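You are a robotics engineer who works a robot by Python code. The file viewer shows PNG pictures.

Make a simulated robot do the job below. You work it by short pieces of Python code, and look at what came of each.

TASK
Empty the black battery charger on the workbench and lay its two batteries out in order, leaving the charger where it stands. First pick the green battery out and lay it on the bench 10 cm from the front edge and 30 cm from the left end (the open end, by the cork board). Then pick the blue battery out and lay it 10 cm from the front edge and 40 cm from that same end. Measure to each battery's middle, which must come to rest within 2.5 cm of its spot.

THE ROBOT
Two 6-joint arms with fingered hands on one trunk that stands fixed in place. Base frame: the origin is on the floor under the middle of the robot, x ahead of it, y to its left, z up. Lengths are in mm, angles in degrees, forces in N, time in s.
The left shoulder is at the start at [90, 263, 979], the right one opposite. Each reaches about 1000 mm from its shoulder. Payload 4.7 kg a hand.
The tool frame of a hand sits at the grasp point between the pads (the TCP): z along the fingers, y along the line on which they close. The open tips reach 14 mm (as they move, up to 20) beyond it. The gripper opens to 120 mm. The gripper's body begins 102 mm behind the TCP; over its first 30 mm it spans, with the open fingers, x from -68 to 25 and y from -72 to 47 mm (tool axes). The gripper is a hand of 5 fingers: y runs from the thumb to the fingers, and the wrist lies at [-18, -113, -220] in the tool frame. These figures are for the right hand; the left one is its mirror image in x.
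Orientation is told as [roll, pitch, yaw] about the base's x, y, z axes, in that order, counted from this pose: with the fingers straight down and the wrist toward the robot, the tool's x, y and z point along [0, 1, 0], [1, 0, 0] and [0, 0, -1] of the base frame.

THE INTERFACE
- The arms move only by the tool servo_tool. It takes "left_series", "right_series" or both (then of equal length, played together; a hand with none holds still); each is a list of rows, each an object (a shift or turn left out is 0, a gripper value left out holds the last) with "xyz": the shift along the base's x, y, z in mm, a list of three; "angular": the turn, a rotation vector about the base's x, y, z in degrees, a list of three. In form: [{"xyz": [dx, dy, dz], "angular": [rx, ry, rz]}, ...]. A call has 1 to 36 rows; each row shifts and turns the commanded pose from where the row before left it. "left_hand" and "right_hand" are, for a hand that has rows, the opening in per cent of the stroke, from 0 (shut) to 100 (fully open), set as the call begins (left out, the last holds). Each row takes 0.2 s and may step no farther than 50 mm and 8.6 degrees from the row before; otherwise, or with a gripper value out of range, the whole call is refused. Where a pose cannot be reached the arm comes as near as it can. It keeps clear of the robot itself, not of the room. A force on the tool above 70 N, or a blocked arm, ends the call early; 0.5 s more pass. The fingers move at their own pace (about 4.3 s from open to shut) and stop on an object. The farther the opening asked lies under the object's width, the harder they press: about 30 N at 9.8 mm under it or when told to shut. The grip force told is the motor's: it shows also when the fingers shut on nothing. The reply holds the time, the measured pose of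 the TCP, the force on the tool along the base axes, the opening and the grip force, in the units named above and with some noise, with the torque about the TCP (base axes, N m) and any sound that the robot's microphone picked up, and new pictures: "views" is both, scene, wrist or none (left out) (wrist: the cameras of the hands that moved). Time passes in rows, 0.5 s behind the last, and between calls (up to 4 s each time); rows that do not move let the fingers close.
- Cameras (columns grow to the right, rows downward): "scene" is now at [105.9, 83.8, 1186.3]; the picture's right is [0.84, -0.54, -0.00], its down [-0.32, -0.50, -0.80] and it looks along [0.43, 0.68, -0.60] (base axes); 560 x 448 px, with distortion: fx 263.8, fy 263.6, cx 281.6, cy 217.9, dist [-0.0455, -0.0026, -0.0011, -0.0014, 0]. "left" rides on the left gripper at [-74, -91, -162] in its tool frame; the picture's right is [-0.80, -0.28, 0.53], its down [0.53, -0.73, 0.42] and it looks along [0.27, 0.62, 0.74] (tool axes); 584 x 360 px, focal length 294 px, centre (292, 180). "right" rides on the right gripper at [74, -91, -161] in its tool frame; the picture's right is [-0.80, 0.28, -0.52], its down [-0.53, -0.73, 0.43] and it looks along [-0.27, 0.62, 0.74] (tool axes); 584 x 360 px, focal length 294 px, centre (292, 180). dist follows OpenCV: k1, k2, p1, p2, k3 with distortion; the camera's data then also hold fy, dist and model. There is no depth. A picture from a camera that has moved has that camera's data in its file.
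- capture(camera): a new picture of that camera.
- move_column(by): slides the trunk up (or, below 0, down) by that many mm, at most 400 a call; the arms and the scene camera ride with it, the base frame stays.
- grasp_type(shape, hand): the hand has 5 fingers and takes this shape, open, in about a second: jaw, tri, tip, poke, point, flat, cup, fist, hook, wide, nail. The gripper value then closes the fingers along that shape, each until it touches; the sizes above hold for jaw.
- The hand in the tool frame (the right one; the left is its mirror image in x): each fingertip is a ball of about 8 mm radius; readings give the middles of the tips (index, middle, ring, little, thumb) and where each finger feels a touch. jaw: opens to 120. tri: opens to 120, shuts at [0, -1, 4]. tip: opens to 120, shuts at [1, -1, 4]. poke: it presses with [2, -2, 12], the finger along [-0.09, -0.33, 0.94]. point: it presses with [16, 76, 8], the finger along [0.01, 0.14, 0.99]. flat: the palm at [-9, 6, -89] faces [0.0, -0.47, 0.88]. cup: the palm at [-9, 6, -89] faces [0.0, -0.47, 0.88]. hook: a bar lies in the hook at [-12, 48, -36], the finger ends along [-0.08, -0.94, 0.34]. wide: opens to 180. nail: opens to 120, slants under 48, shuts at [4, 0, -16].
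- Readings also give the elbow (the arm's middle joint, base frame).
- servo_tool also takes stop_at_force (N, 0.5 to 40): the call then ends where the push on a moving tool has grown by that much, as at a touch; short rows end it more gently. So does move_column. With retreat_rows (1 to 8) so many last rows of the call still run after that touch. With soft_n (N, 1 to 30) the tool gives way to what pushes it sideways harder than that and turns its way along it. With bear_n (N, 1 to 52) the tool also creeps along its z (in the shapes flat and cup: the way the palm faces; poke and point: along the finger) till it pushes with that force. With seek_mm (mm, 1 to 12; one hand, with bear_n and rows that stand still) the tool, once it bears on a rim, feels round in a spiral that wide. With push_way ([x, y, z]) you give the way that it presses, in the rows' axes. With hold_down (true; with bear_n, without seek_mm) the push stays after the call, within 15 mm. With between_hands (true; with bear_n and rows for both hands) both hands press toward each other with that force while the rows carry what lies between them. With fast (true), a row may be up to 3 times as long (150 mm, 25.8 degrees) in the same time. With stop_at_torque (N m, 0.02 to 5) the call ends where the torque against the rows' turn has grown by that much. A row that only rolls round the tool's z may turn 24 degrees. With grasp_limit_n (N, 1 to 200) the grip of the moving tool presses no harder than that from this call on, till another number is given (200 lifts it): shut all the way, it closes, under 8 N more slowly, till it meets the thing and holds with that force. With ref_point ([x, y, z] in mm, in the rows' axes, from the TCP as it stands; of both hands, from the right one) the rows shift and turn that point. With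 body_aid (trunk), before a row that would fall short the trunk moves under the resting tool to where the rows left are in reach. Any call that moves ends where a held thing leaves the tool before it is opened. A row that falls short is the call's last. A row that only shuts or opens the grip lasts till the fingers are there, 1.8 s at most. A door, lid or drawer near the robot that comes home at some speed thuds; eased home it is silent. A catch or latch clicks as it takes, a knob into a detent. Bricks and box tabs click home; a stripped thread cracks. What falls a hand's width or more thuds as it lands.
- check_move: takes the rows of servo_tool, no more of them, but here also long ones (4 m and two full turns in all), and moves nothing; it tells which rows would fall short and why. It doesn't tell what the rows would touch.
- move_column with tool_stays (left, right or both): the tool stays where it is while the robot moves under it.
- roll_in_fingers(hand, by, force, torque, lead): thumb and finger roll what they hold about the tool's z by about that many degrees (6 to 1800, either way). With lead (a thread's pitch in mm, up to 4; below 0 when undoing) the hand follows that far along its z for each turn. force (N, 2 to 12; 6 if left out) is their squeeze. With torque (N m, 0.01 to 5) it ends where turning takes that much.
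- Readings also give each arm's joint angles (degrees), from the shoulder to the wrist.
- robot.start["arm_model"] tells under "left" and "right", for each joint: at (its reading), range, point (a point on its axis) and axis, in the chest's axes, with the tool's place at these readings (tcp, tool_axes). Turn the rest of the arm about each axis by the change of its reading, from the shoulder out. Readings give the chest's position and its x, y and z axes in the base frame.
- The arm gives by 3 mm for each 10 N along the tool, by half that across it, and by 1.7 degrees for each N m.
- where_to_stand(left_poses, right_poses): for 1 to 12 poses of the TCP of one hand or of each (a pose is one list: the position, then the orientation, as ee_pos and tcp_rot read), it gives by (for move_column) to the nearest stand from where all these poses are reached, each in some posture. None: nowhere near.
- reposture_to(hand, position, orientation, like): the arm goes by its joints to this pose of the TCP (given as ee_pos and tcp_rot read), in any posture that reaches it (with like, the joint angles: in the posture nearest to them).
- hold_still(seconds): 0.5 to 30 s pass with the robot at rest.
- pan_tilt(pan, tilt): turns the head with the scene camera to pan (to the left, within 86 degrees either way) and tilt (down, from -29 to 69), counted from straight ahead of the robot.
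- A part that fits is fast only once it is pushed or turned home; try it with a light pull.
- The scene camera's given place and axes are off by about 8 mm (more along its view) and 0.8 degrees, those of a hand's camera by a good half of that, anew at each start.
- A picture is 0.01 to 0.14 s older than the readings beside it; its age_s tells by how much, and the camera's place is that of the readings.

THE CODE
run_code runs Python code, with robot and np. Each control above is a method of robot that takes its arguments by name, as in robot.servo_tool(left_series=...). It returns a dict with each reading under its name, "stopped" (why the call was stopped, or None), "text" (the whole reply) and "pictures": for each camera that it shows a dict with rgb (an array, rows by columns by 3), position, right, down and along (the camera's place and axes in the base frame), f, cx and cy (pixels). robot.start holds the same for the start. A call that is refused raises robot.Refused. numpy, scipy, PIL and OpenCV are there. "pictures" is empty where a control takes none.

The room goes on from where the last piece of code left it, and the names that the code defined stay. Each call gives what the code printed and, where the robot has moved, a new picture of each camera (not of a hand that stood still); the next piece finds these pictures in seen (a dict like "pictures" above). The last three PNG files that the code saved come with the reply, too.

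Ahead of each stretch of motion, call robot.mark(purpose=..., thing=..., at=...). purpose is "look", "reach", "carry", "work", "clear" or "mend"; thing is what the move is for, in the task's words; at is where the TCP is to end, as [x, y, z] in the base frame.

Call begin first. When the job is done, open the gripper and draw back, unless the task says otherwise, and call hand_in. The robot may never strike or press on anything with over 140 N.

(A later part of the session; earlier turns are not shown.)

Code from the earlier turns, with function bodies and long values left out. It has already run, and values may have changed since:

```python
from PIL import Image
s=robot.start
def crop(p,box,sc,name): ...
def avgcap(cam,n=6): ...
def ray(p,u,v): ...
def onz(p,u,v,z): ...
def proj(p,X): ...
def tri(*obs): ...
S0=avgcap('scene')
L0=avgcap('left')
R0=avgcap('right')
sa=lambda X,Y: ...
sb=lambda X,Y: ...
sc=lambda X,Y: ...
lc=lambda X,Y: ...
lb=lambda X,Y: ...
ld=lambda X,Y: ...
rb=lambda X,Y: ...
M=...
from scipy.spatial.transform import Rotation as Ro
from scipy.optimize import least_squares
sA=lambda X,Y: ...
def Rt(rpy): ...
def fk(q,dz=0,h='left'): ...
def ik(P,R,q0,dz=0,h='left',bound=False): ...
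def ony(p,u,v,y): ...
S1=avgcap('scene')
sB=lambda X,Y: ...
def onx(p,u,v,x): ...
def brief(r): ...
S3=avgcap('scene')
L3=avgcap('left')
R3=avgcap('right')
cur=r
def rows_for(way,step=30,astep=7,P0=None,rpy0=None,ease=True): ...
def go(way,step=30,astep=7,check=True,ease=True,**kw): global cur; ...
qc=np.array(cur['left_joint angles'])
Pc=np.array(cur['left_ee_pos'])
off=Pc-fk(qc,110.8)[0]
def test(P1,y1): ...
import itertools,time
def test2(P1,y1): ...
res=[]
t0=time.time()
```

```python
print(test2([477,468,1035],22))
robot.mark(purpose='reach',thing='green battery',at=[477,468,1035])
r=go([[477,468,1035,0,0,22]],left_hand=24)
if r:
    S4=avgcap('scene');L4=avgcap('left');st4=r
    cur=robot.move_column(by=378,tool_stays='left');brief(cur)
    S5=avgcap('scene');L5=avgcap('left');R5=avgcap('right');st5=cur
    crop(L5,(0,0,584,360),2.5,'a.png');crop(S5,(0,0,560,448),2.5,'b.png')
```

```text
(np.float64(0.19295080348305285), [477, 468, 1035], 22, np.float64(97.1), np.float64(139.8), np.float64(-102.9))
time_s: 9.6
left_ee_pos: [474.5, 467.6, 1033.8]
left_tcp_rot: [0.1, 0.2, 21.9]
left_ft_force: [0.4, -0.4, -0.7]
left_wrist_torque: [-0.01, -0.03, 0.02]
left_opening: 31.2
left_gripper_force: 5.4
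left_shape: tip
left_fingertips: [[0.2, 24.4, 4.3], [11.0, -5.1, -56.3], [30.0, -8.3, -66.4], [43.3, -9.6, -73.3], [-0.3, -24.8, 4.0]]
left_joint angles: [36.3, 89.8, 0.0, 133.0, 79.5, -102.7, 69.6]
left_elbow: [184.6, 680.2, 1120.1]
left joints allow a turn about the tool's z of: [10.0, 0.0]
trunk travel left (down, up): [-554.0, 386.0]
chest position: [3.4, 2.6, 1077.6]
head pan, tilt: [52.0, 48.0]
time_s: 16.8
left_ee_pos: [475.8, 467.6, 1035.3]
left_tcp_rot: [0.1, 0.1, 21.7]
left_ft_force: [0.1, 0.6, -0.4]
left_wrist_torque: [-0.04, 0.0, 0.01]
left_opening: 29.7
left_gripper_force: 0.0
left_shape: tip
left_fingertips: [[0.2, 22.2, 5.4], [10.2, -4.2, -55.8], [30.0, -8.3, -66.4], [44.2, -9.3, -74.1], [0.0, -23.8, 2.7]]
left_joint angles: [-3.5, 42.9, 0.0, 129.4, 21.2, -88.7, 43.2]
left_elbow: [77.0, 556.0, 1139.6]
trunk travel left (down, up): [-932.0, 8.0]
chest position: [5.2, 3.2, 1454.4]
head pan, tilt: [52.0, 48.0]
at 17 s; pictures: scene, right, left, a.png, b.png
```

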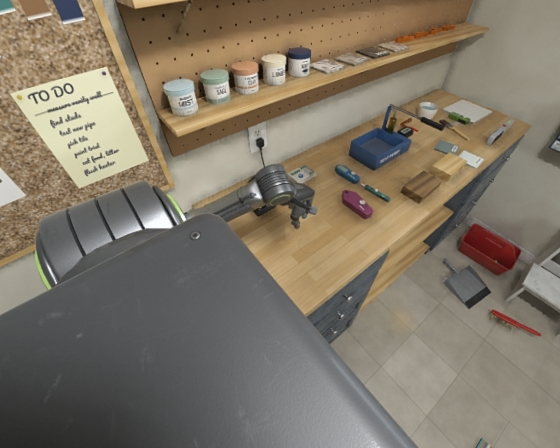

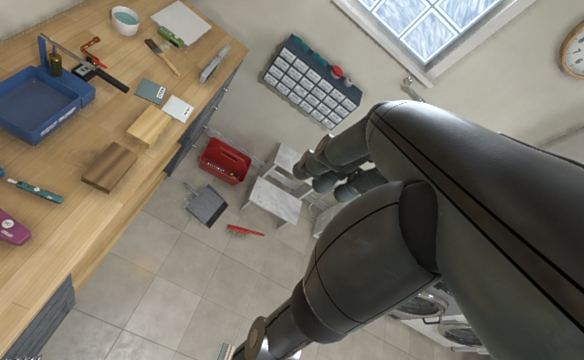

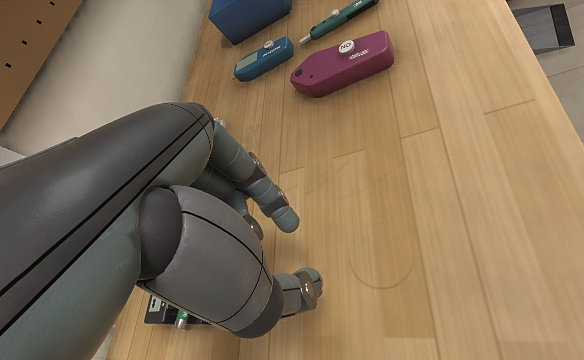

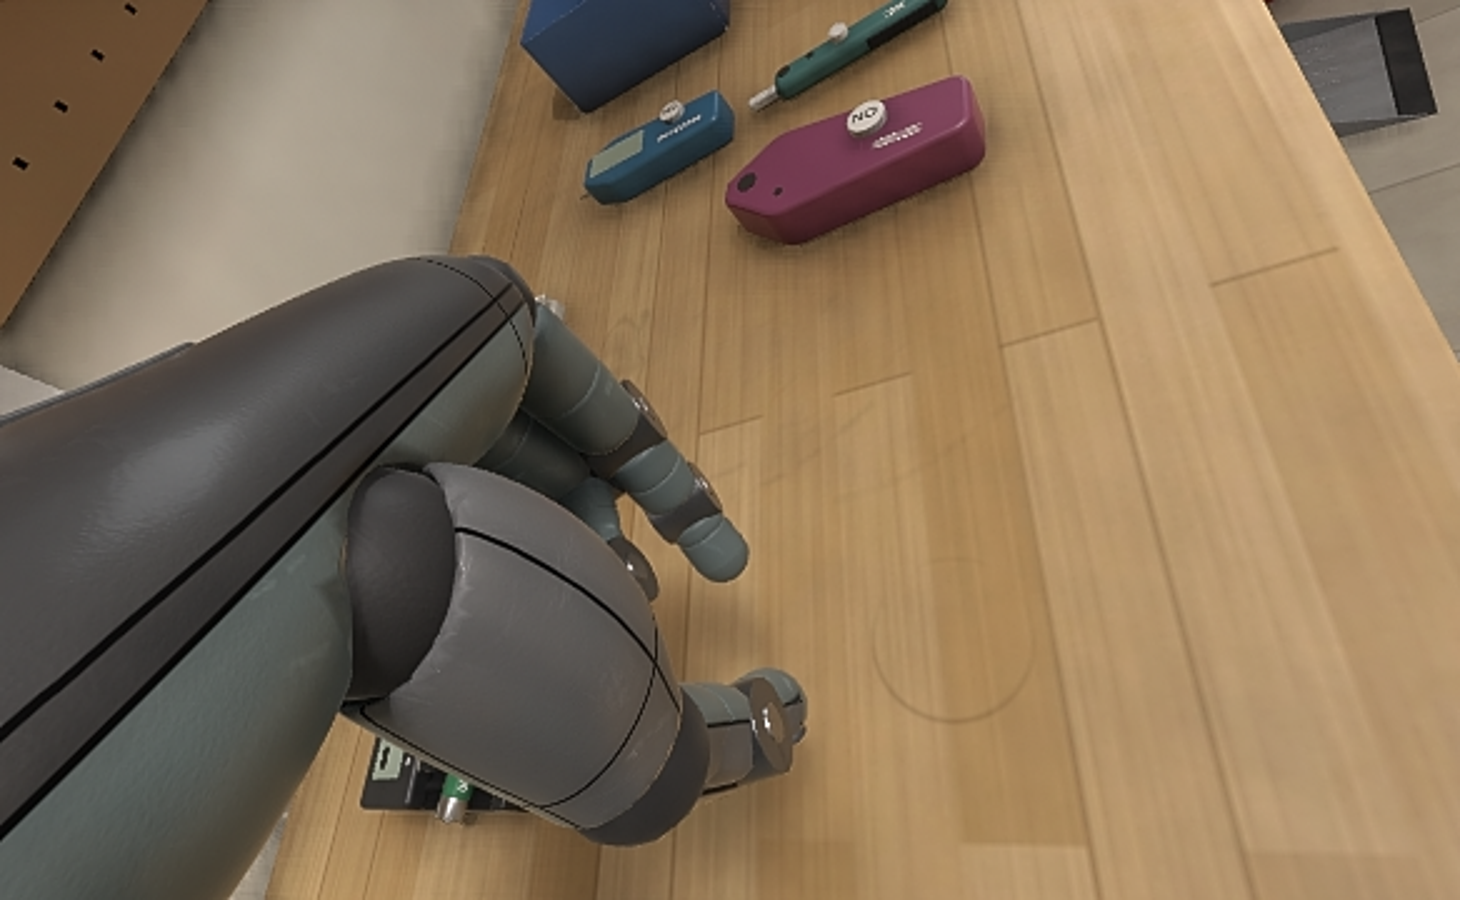

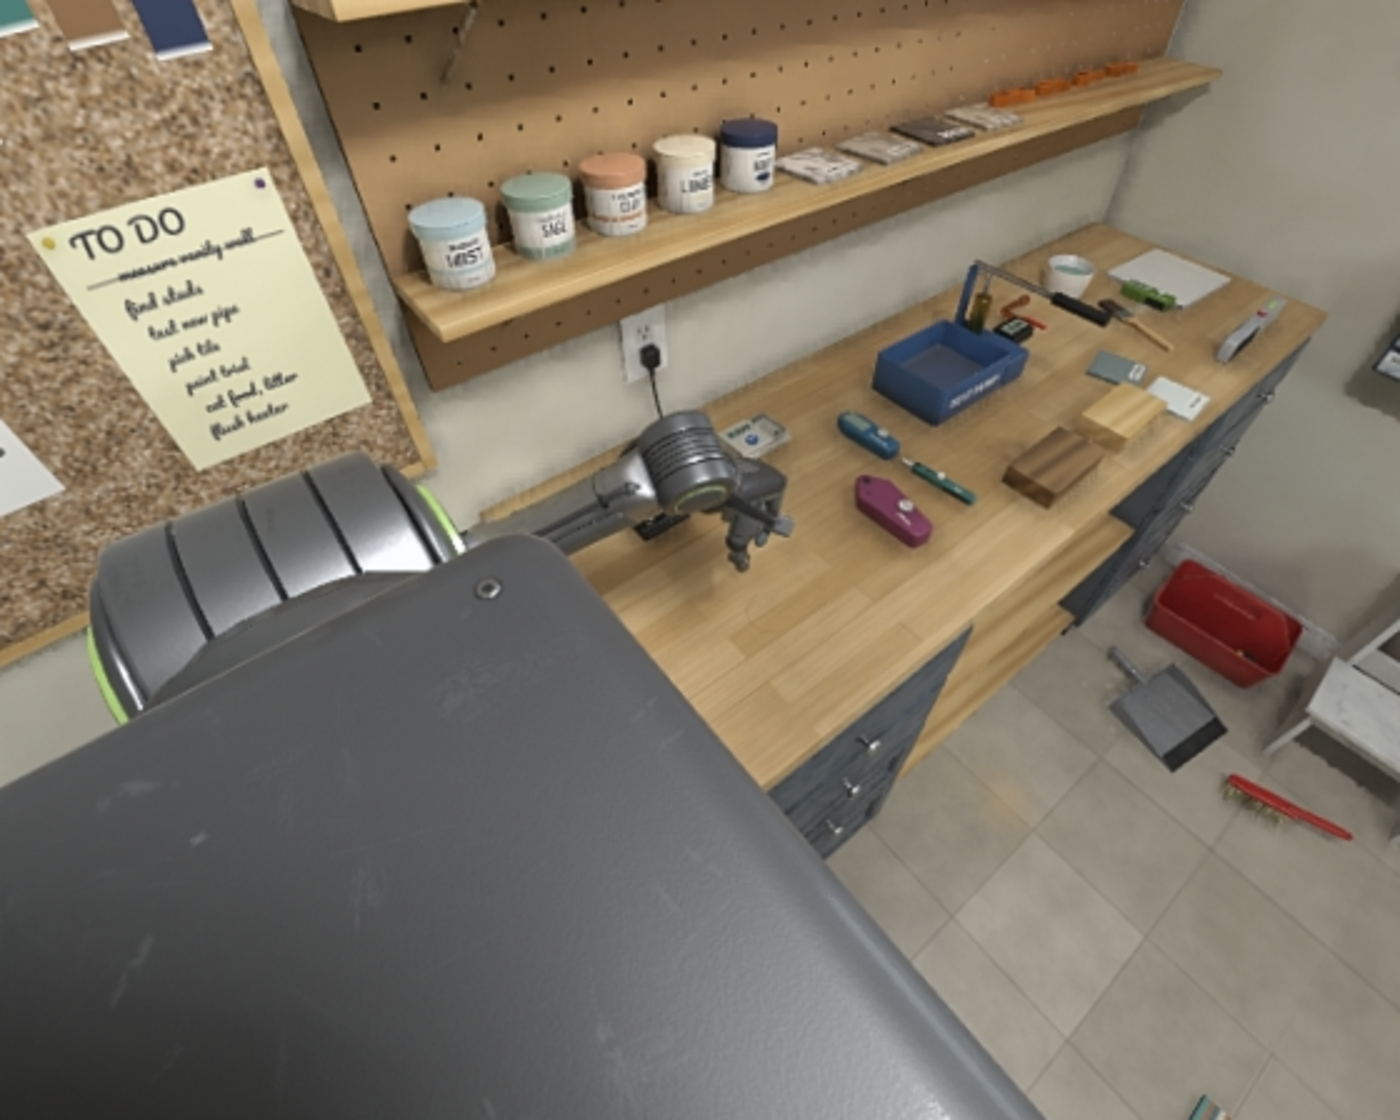

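```python
robot.mark(purpose='reach',thing='green battery',at=[430,628,1008])
r=go([[430,628,1008,0,0,87]])
if r:
    L6=avgcap('left');st6=r;S6=avgcap('scene',3)
    crop(L6,(0,0,584,360),2.5,'a.png');crop(L6,(260,160,460,340),7,'b.png')
```

```text
time_s: 20.7
left_ee_pos: [428.3, 627.5, 1009.8]
left_tcp_rot: [0.1, 0.0, 87.2]
left_ft_force: [0.1, -0.4, -1.0]
left_wrist_torque: [0.01, 0.0, 0.0]
left_opening: 29.7
left_gripper_force: 0.2
left_shape: tip
left_fingertips: [[0.2, 22.2, 5.4], [10.2, -4.2, -55.8], [30.0, -8.3, -66.4], [44.2, -9.3, -74.1], [0.0, -23.8, 2.7]]
left_joint angles: [-2.1, 49.0, 0.0, 114.8, 12.6, -110.5, 93.8]
left_elbow: [85.2, 590.2, 1169.5]
left joints allow a turn about the tool's z of: [200.0, 0.0]
trunk travel left (down, up): [-932.0, 8.0]
chest position: [5.3, 3.6, 1454.4]
head pan, tilt: [52.0, 48.0]
at 21 s; pictures: scene, left, a.png, b.png
```

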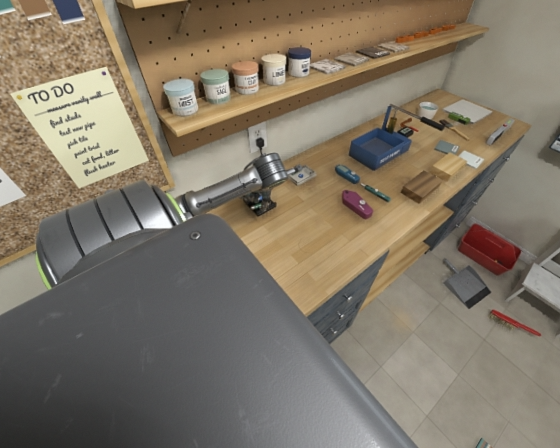

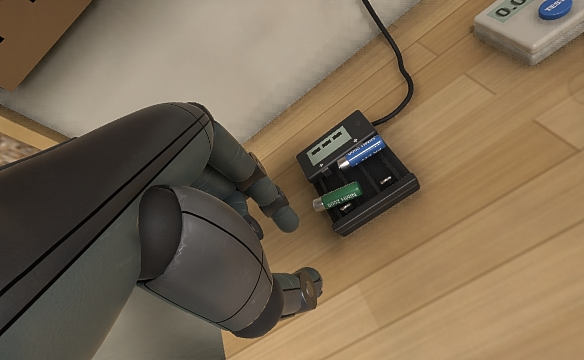

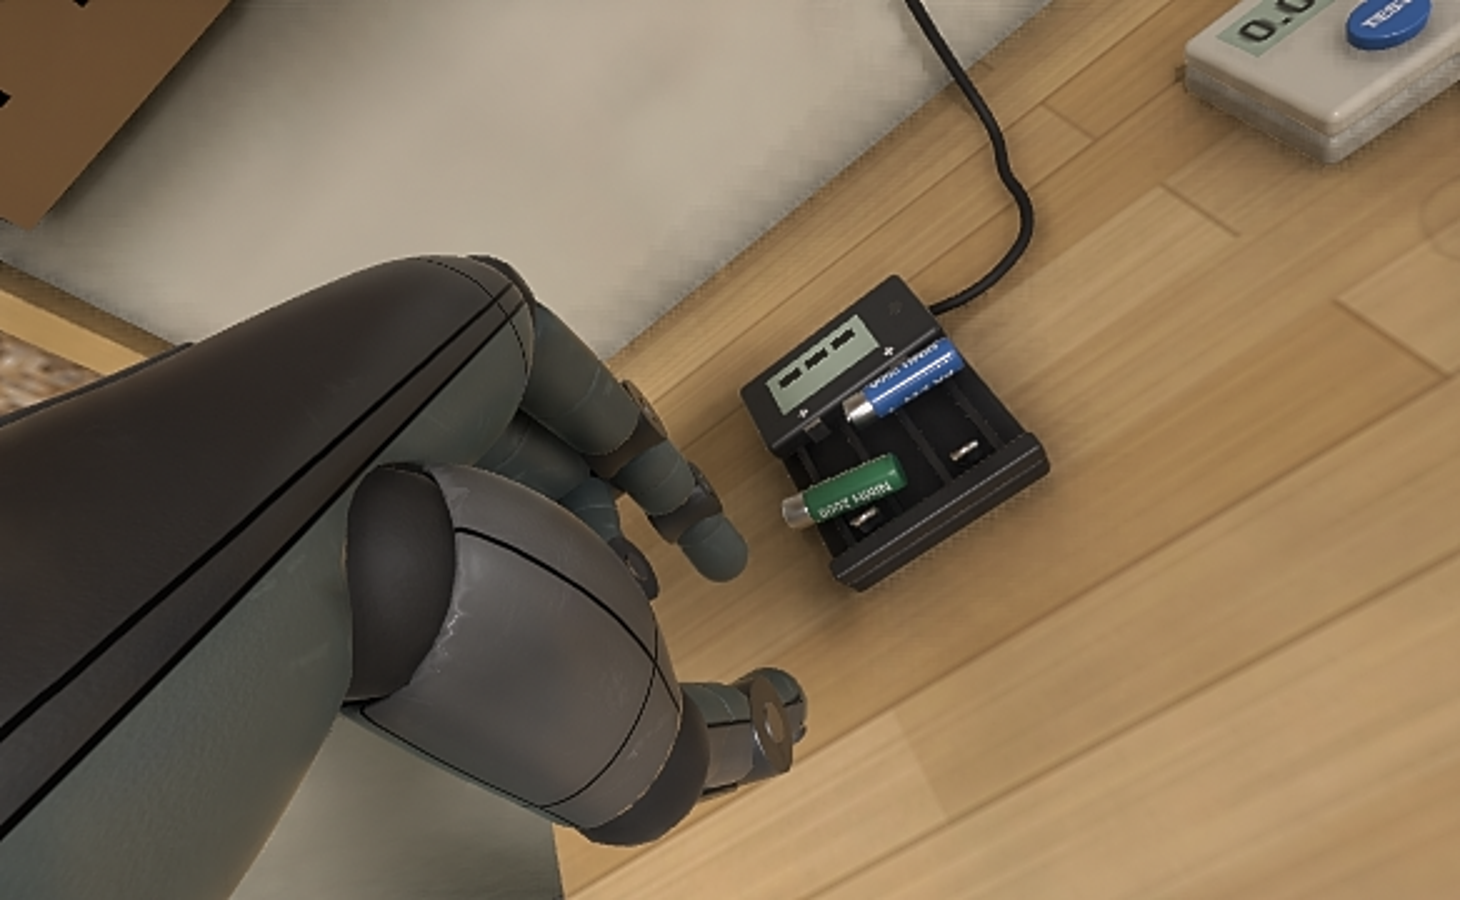

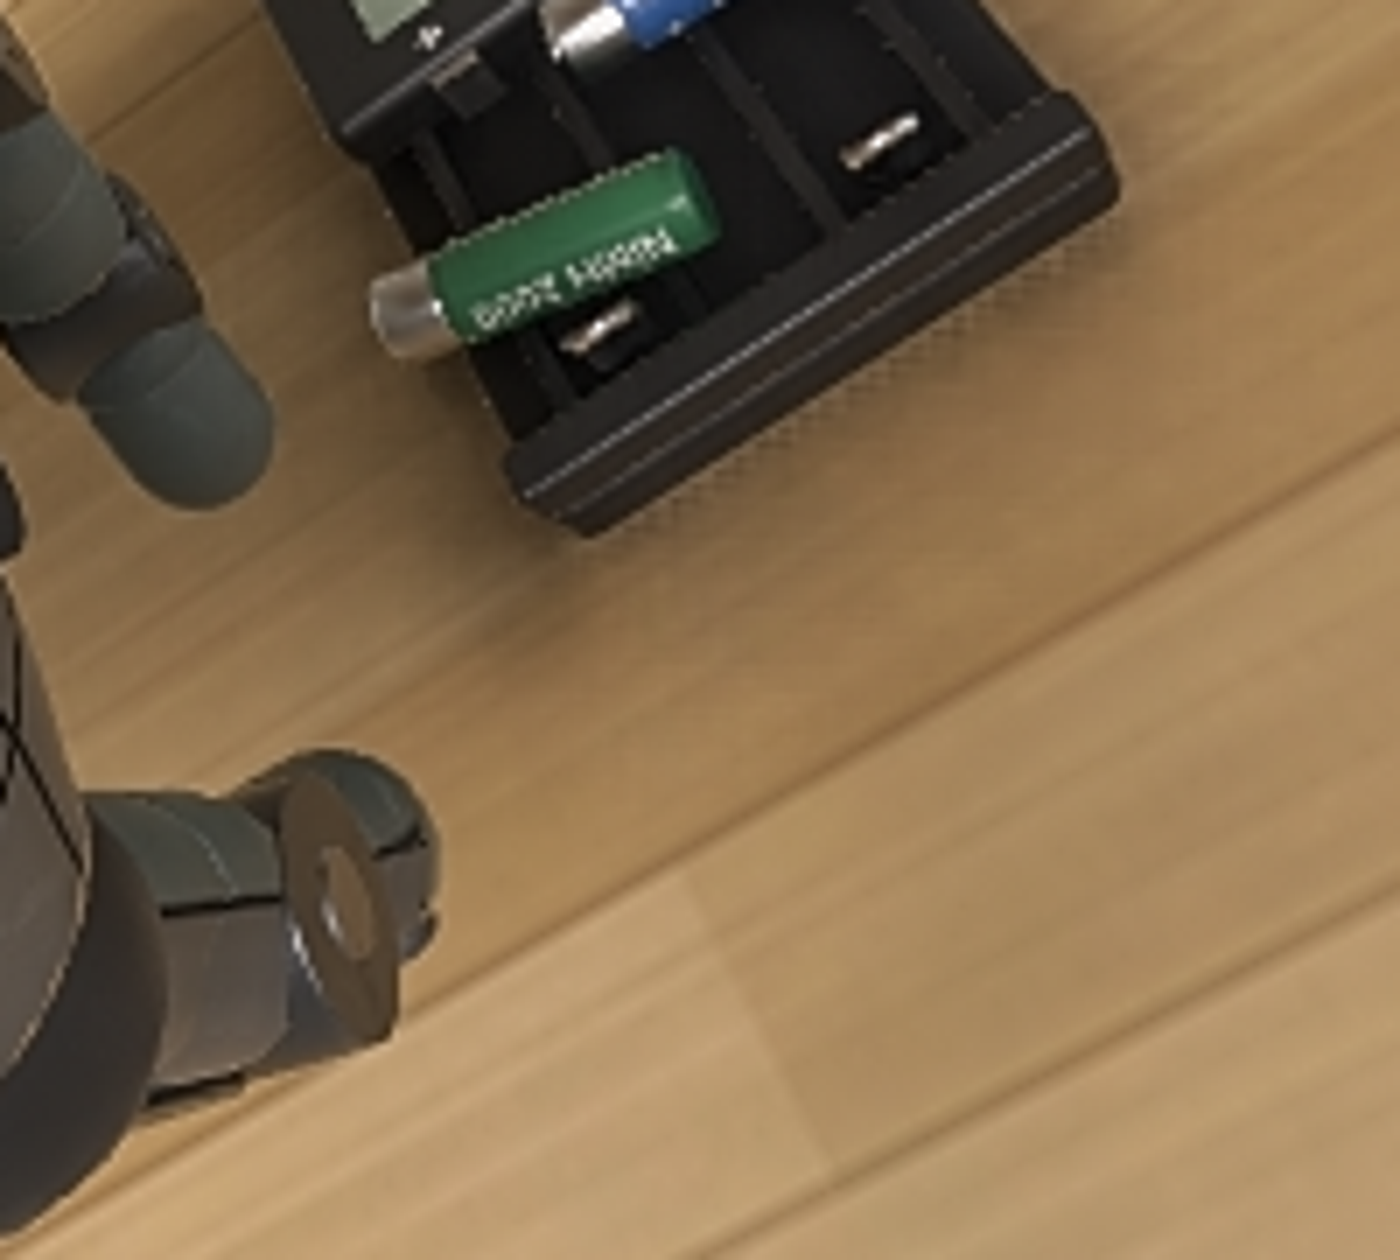

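```python
def cropg(p,box,sc,name,g=0.6):
    a=(255*(p['rgb']/255.)**g).astype(np.uint8);crop(a,box,sc,name)
L6=avgcap('left',12)
cropg(L6,(290,105,430,245),10,'a.png')
cropg(L0,(110,290,210,360),12,'b.png')
cropg(L5,(135,285,215,340),14,'c.png')
```

```text
at 21 s; pictures: a.png, b.png, c.png
```

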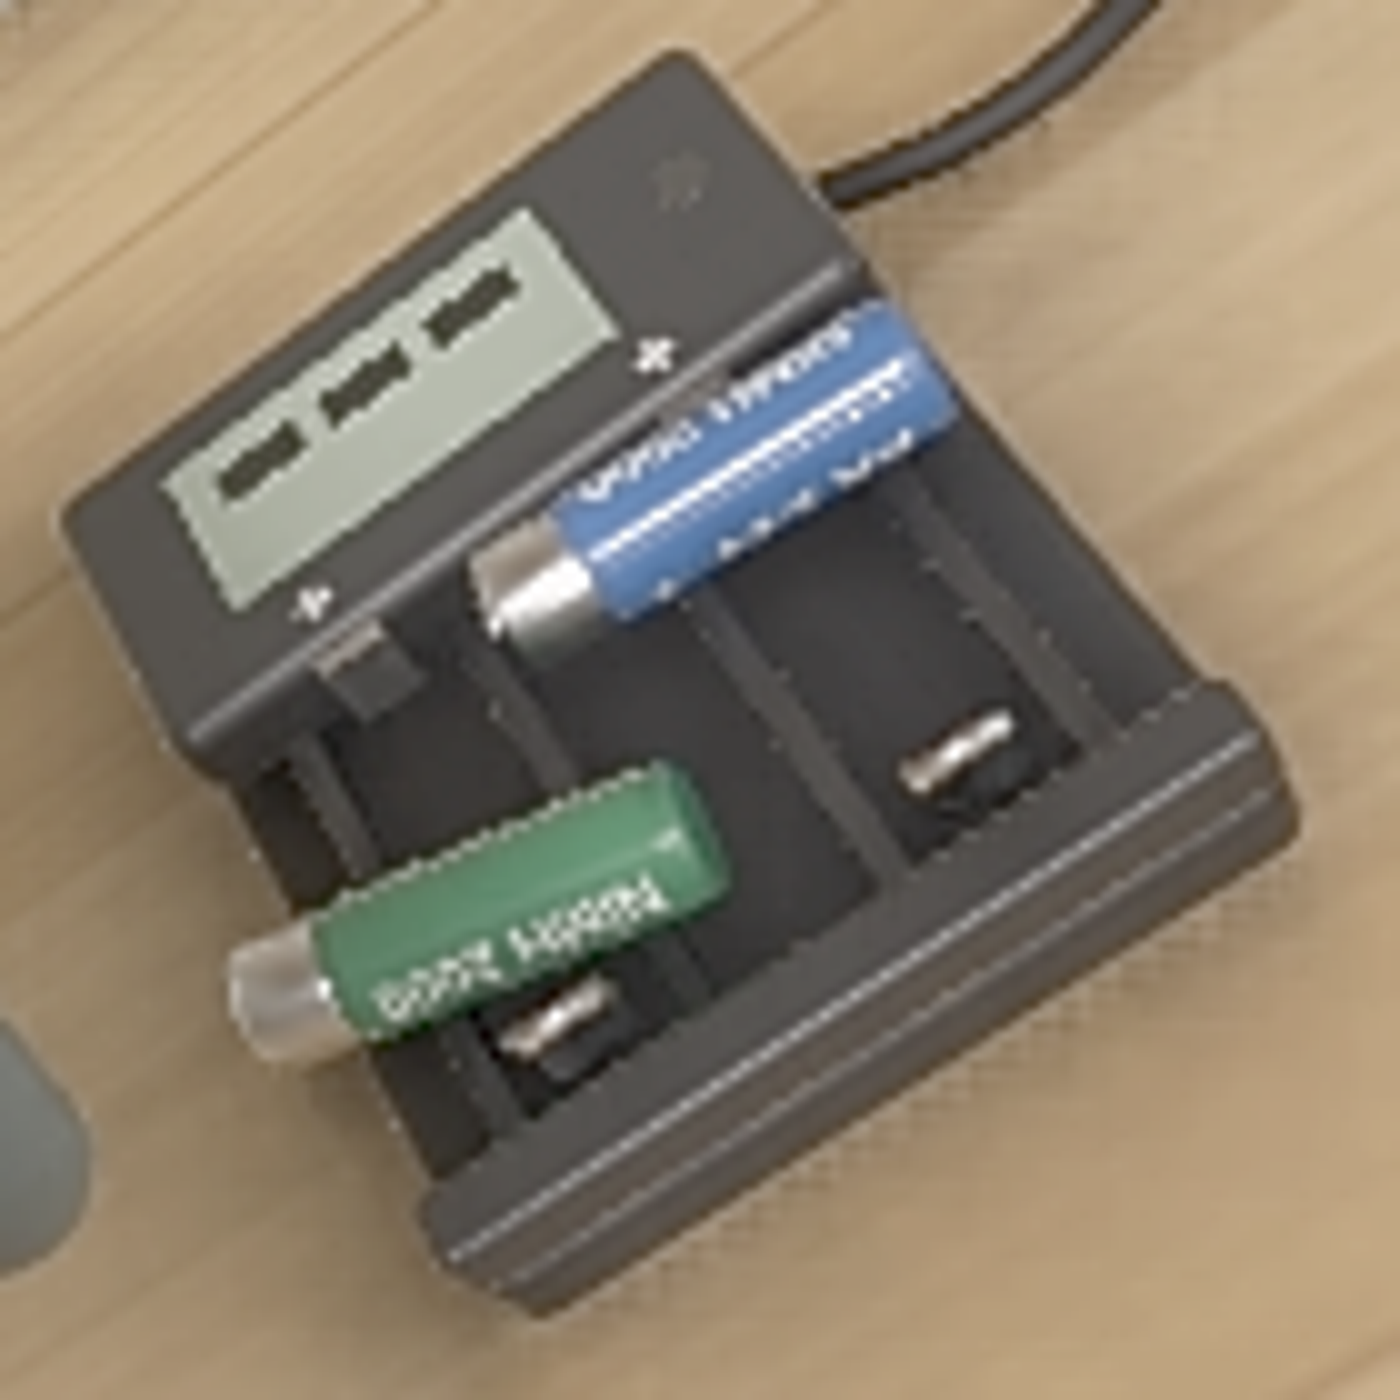

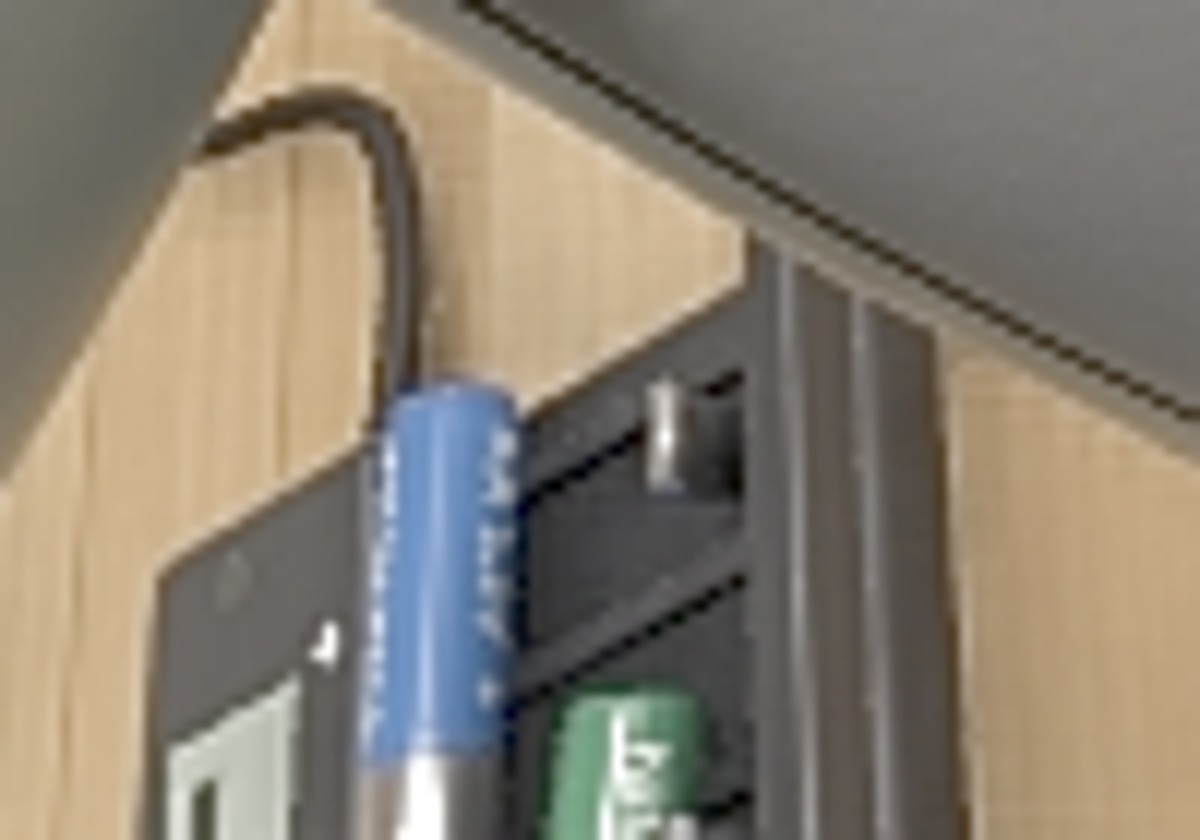

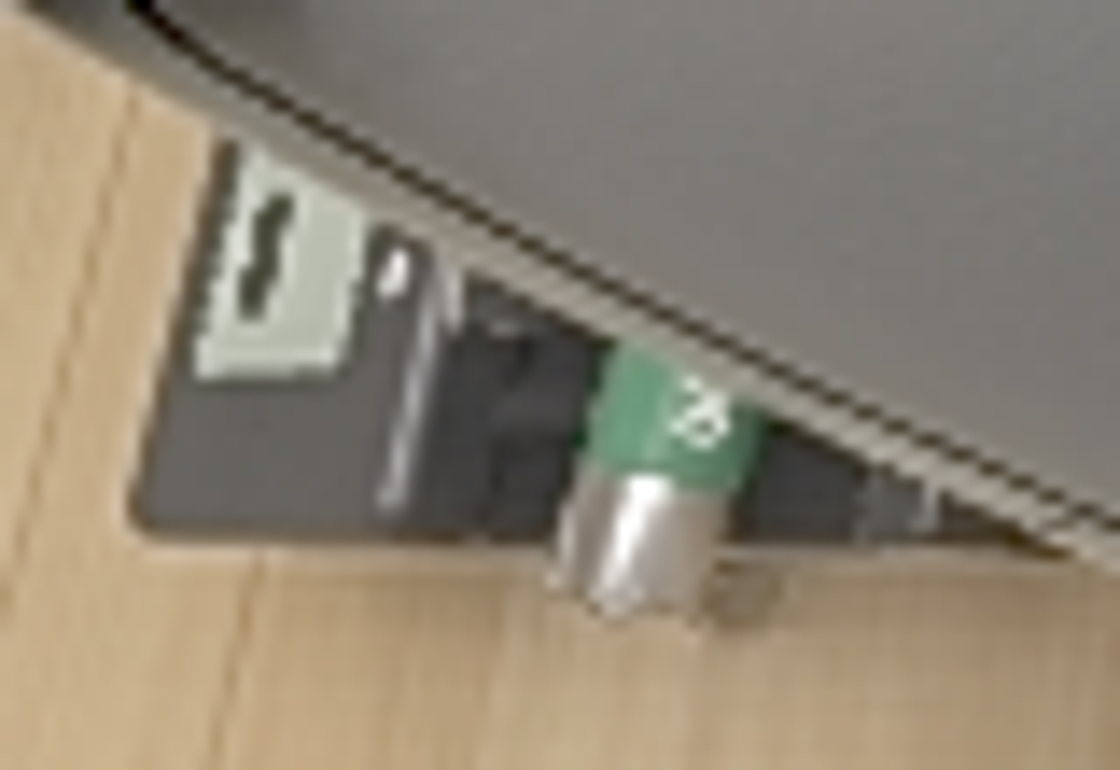

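```python
l6=lambda X,Y:(L6,290+X/10,105+Y/10)
l0=lambda X,Y:(L0,110+X/12,290+Y/12)
l5=lambda X,Y:(L5,135+X/14,285+Y/14)
l5b=lambda X,Y:(L5,X/2.5,Y/2.5)
l6b=lambda X,Y:(L6,X/2.5,Y/2.5)
s5=lambda X,Y:(S5,X/2.5-.5,Y/2.5-.5)
s1c=lambda X,Y:(S1,225+X/12-.5,260+Y/12-.5)
for p in (L0,L3,L4,L5,L6): p['cam']='L'
for p in (S0,S1,S3,S4,S5,S6): p['cam']='S'
for p in (R0,R3,R5): p['cam']='R'
B={k:list(v) for k,v in M.items() if k[0]=='j' or k[:3] in('blk','btn')}
for k,v in dict(j1=(1003,346),j2=(1100,319),j3=(1212,286),j4=(1339,248),j5=(966,843),j6=(1087,846),j7=(1248,852),j8=(1401,856),btn=(866,114),btn2=(837,30)).items(): B[k].append(l5b(*v))
B['btn']+= [s5(905,505),sB(1020,718)]
B['blk_b']+=[s5(1049,507),sB(1219,740)]
B['blk_b2']+=[s5(1003,480),sB(1141,715)]
B.update(dBR=[l6(527,205),l0(168,748)],dFR=[l6(622,335),l0(301,673)],plusR=[l6(655,354),l0(327,645)],led=[l6(679,182),l0(232,578)],
 dBL=[l6(160,480),l5(190,380)],dFL=[l6(237,616),l5(340,372)],plusL=[l6(311,603),l5(394,272)],dash=[l6(264,461),l5(267,256)],cont=[l6(958,750),l0(665,435)],
 FLb=[l6(538,1322),sc(470,572),s1c(437,530)],FRb=[l6(1305,828),sc(780,487),s1c(752,436)])
def corr(p,c):
    Rm=np.array([p['right'],p['down'],p['along']]).T
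    R2=Rm@Ro.from_rotvec(c[3:],degrees=True).as_matrix()
    q=dict(p);q['position']=np.array(p['position'])+Rm@c[:3];q['right'],q['down'],q['along']=R2.T;return q
def tipsW(st): 
    return np.array(st['left_ee_pos'])+np.array(st['left_fingertips'])@Rt(st['left_tcp_rot']).T
T6=tipsW(st6);print(proj(L6,T6[0]),proj(L6,T6[4]))
print('cam in tool',Rt(st6['left_tcp_rot']).T@(L6['position']-st6['left_ee_pos']),Rt(st5['left_tcp_rot']).T@(L5['position']-st5['left_ee_pos']),Rt(s['left_tcp_rot']).T@(L0['position']-s['left_ee_pos']))
tipobs=[(L6,T6[0],(288.3,222.0)),(L6,T6[4],(308.1,281.9))]
def BA(B,verbose=True):
    keys=list(B);X0=np.array([tri(*B[k])[0] for k in keys])
    def f(x):
        C={'L':x[:6],'S':x[6:12],'R':x[12:18]};zb=x[18];X=x[19:].reshape(-1,3);r=[]
        r+=list(C['L']/[2.7,2.7,3,.3,.3,.3])+list(C['S']/[5,5,7,.55,.55,.55])+list(C['R']/[2.7,2.7,3,.3,.3,.3])
        cache={}
        def cp(p):
            if id(p) not in cache: cache[id(p)]=corr(p,C[p['cam']])
            return cache[id(p)]
        for k,Xi in zip(keys,X):
            for p,u,v in B[k]: r+=list((proj(cp(p),Xi)-[u,v])/0.6)
            if k[0]=='j' or k in('blk_b','blk_b2'): r.append((Xi[2]-zb)/0.3)
        for p,Xi,uv in tipobs: r+=list((proj(cp(p),Xi)-uv)/1.0)
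        return np.array(r)
    r=least_squares(f,np.r_[np.zeros(18),910,X0.ravel()],loss='soft_l1');x=r.x
    C={'L':x[:6],'S':x[6:12],'R':x[12:18]};X=dict(zip(keys,x[19:].reshape(-1,3)))
    sd=np.sqrt(np.diag(np.linalg.inv(r.jac.T@r.jac)))
    with np.printoptions(precision=2): print(C,'zb',x[18],'sd',sd[:6],sd[18])
    if verbose:
      for k in keys: print(k,X[k],[np.round(np.linalg.norm(proj(corr(p,C[p['cam']]),X[k])-[u,v]),1).item() for p,u,v in B[k]])
    return C,x[18],X
C,zb,X=BA(B)
print([proj(corr(p,C['L']),Xi)-uv for p,Xi,uv in tipobs])
```

```text
[286.9 218. ] [304.9 276.8]
cam in tool [ -73.3  -90.5 -161.1] [ -72.8  -91.6 -161.2] [ -73.8  -91.4 -160.2]
{'L': array([-0.9 , -1.25,  3.26,  0.26, -0.16,  0.3 ]), 'S': array([-2.33,  3.12,  1.47, -0.39, -0.82,  0.2 ]), 'R': array([ 1.83, -2.59,  0.23,  0.35,  0.26,  0.36])} zb 897.6389622632253 sd [0.74 0.73 1.34 0.16 0.16 0.18] 1.8741664167866507
j1 [629.9 412.8 897.6] [0.8, 0.4, 0.4]
j2 [629.2 372.2 897.6] [0.6, 0.2, 0.4]
j3 [629.8 329.9 897.7] [0.6, 0.2, 0.2]
j4 [630.3 287.8 897.6] [0.4, 0.6, 0.2]
j5 [425.7 455.  897.6] [0.3, 0.3, 0.3]
j6 [425.8 414.8 897.6] [0.5, 0.3, 0.2]
j7 [425.6 369.4 897.7] [0.7, 0.9, 0.4]
j8 [425.8 332.1 897.6] [1.0, 1.9, 2.6]
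blk_b [989.4 326.7 897.7] [0.3, 0.4, 0.1, 0.1, 0.7]
blk_t [986.4 326.1 934. ] [0.1, 0.1, 0.0]
blk_b2 [986.3 414.5 897.7] [0.3, 0.8, 0.3, 0.5, 0.9]
blk_t2 [983.5 412.7 933.6] [0.1, 0.1, 0.0]
btn [776.  455.5 936.6] [0.2, 0.7, 0.8, 0.6, 0.1]
btn2 [893.5 475.8 920.1] [0.0, 0.7, 0.0, 0.5]
dBR [499.4 766.8 927.6] [0.2, 0.2]
dFR [499.3 744.  926.9] [0.2, 0.2]
plusR [500.8 739.3 926.9] [0.1, 0.1]
led [513.4 754.4 929.2] [0.3, 0.3]
dBL [447.7 768.  927. ] [0.6, 0.5]
dFL [448.1 744.  927.7] [0.6, 0.5]
plusL [456.4 737.9 929. ] [0.3, 0.3]
dash [458.9 761.5 926.3] [0.7, 0.6]
cont [501.  679.  928.9] [0.2, 0.3]
FLb [435.5 667.9 900.2] [0.1, 0.5, 0.3]
FRb [522.6 668.7 899.4] [0.1, 0.2, 0.2]
[array([ 0.8, -0.3]), array([-0.1,  0.2])]
at 21 s; pictures: none, as the robot has not moved
```

```python
from PIL import ImageDraw
K=lambda o:(corr(o[0],C[o[0]['cam']]),o[1],o[2])
edges={'g':[l6(310,920),l6(500,835),l6(655,765),l6(372,1045),l6(550,970),l6(715,900),l0(555,720),l0(547,830),l0(712,715),l0(700,830),l5(612,350),l5(580,460),l5(762,410),l5(740,490)],
'b':[l6(548,510),l6(700,408),l6(870,300),l6(625,620),l6(800,510),l6(955,415),l0(385,420),l0(362,760),l0(525,410),l0(503,750)]}
ends={'g':[l6(692,828),l0(634,718)],'b':[l6(915,355),l0(455,412)]}
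def fitcyl(k,x0):
    def f(x):
        E=x[:3];a=np.array([np.cos(x[3]),np.sin(x[3]),0]);r=[]
        for o in edges[k]:
            oo,d=ray(*K(o));n=np.cross(a,d);n/=np.linalg.norm(n);r.append(abs((E-oo)@n)-x[4])
        for o in ends[k]:
            oo,d=ray(*K(o));v=(E-oo)-d*((E-oo)@d);r.append(v@a)
        return r
    r=least_squares(f,x0);print(k,r.x[:3],np.degrees(r.x[3]).round(1),r.x[4].round(2),r.fun);return r.x
cy={k:fitcyl(k,np.r_[tri(*[K(o) for o in ends[k]])[0],0,7]) for k in 'gb'}
def cylpts(x,L=50):
    a=np.array([np.cos(x[3]),np.sin(x[3]),0]);b=np.array([-a[1],a[0],0]);t=np.linspace(0,2*np.pi,25)
    return [[x[:3]-a*l+x[4]*(np.cos(u)*b+np.sin(u)*np.array([0,0,1])) for u in t] for l in (0,L/2,L)]
def overlay(p,box,scl,lines,name,g=.6):
    a=(255*(p['rgb']/255.)**g).astype(np.uint8);im=Image.fromarray(a).crop(box);im=im.resize((int(im.width*scl),int(im.height*scl)),Image.BICUBIC);d=ImageDraw.Draw(im)
    q=corr(p,C[p['cam']]);h=.5 if p['cam']=='S' else 0
    for l in lines: d.line([tuple((proj(q,P)+h-box[:2])*scl) for P in l],fill=(255,0,0),width=1)
    im.save(name)
ls=cylpts(cy['g'])+cylpts(cy['b'])
overlay(L6,(290,105,430,245),10,ls,'a.png');overlay(L5,(135,285,215,340),10,ls,'b.png');overlay(S0,(235,105,325,165),12,ls,'c.png')
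for n,q,z in [('hous FL',(190,738),927.5),('hous FR',(848,262),927.5),('lip FL',(448,1258),927.5),('lip FR',(1255,735),927.5),('lip BL',(425,1195),927.5),('lip BR',(1215,680),927.5),('rib1',(305,745),921),('rib1',(505,1125),921),('rib2',(490,670),921),('rib2',(700,1000),921),('rib3',(705,600),921),('rib3',(890,870),921),('rib4',(905,490),921),('rib4',(1095,735),921)]: print(n,onz(*K(l6(*q)),z))
```

```text
g [476.3 690.1 924.6] -14.0 7.26 [-0.9 -0.3  0.2  0.3 -0.1 -0.6  0.5 -0.3  0.9  1.1  0.7  0.2 -1.  -0.6 -0.7  0.6]
b [520.8 722.7 923. ] -3.7 7.18 [-0.3  0.  -0.1 -0.1 -0.2 -0.   0.3  0.1  0.4 -0.1 -0.1  0.1]
hous FL [437.7 733.6 927.5]
hous FR [521.2 733.9 927.5]
lip FL [436.9 664.9 927.5]
lip FR [521.8 664.8 927.5]
lip BL [437.7 671.7 927.5]
lip BR [522.2 671.3 927.5]
rib1 [447.1 728.7 921. ]
rib1 [446.3 676.9 921. ]
rib2 [468.1 722.7 921. ]
rib2 [468.6 676.6 921. ]
rib3 [490.3 714.3 921. ]
rib3 [489.9 677.  921. ]
rib4 [512.1 711.4 921. ]
rib4 [511.8 677.  921. ]
at 21 s; pictures: a.png, b.png, c.png
```

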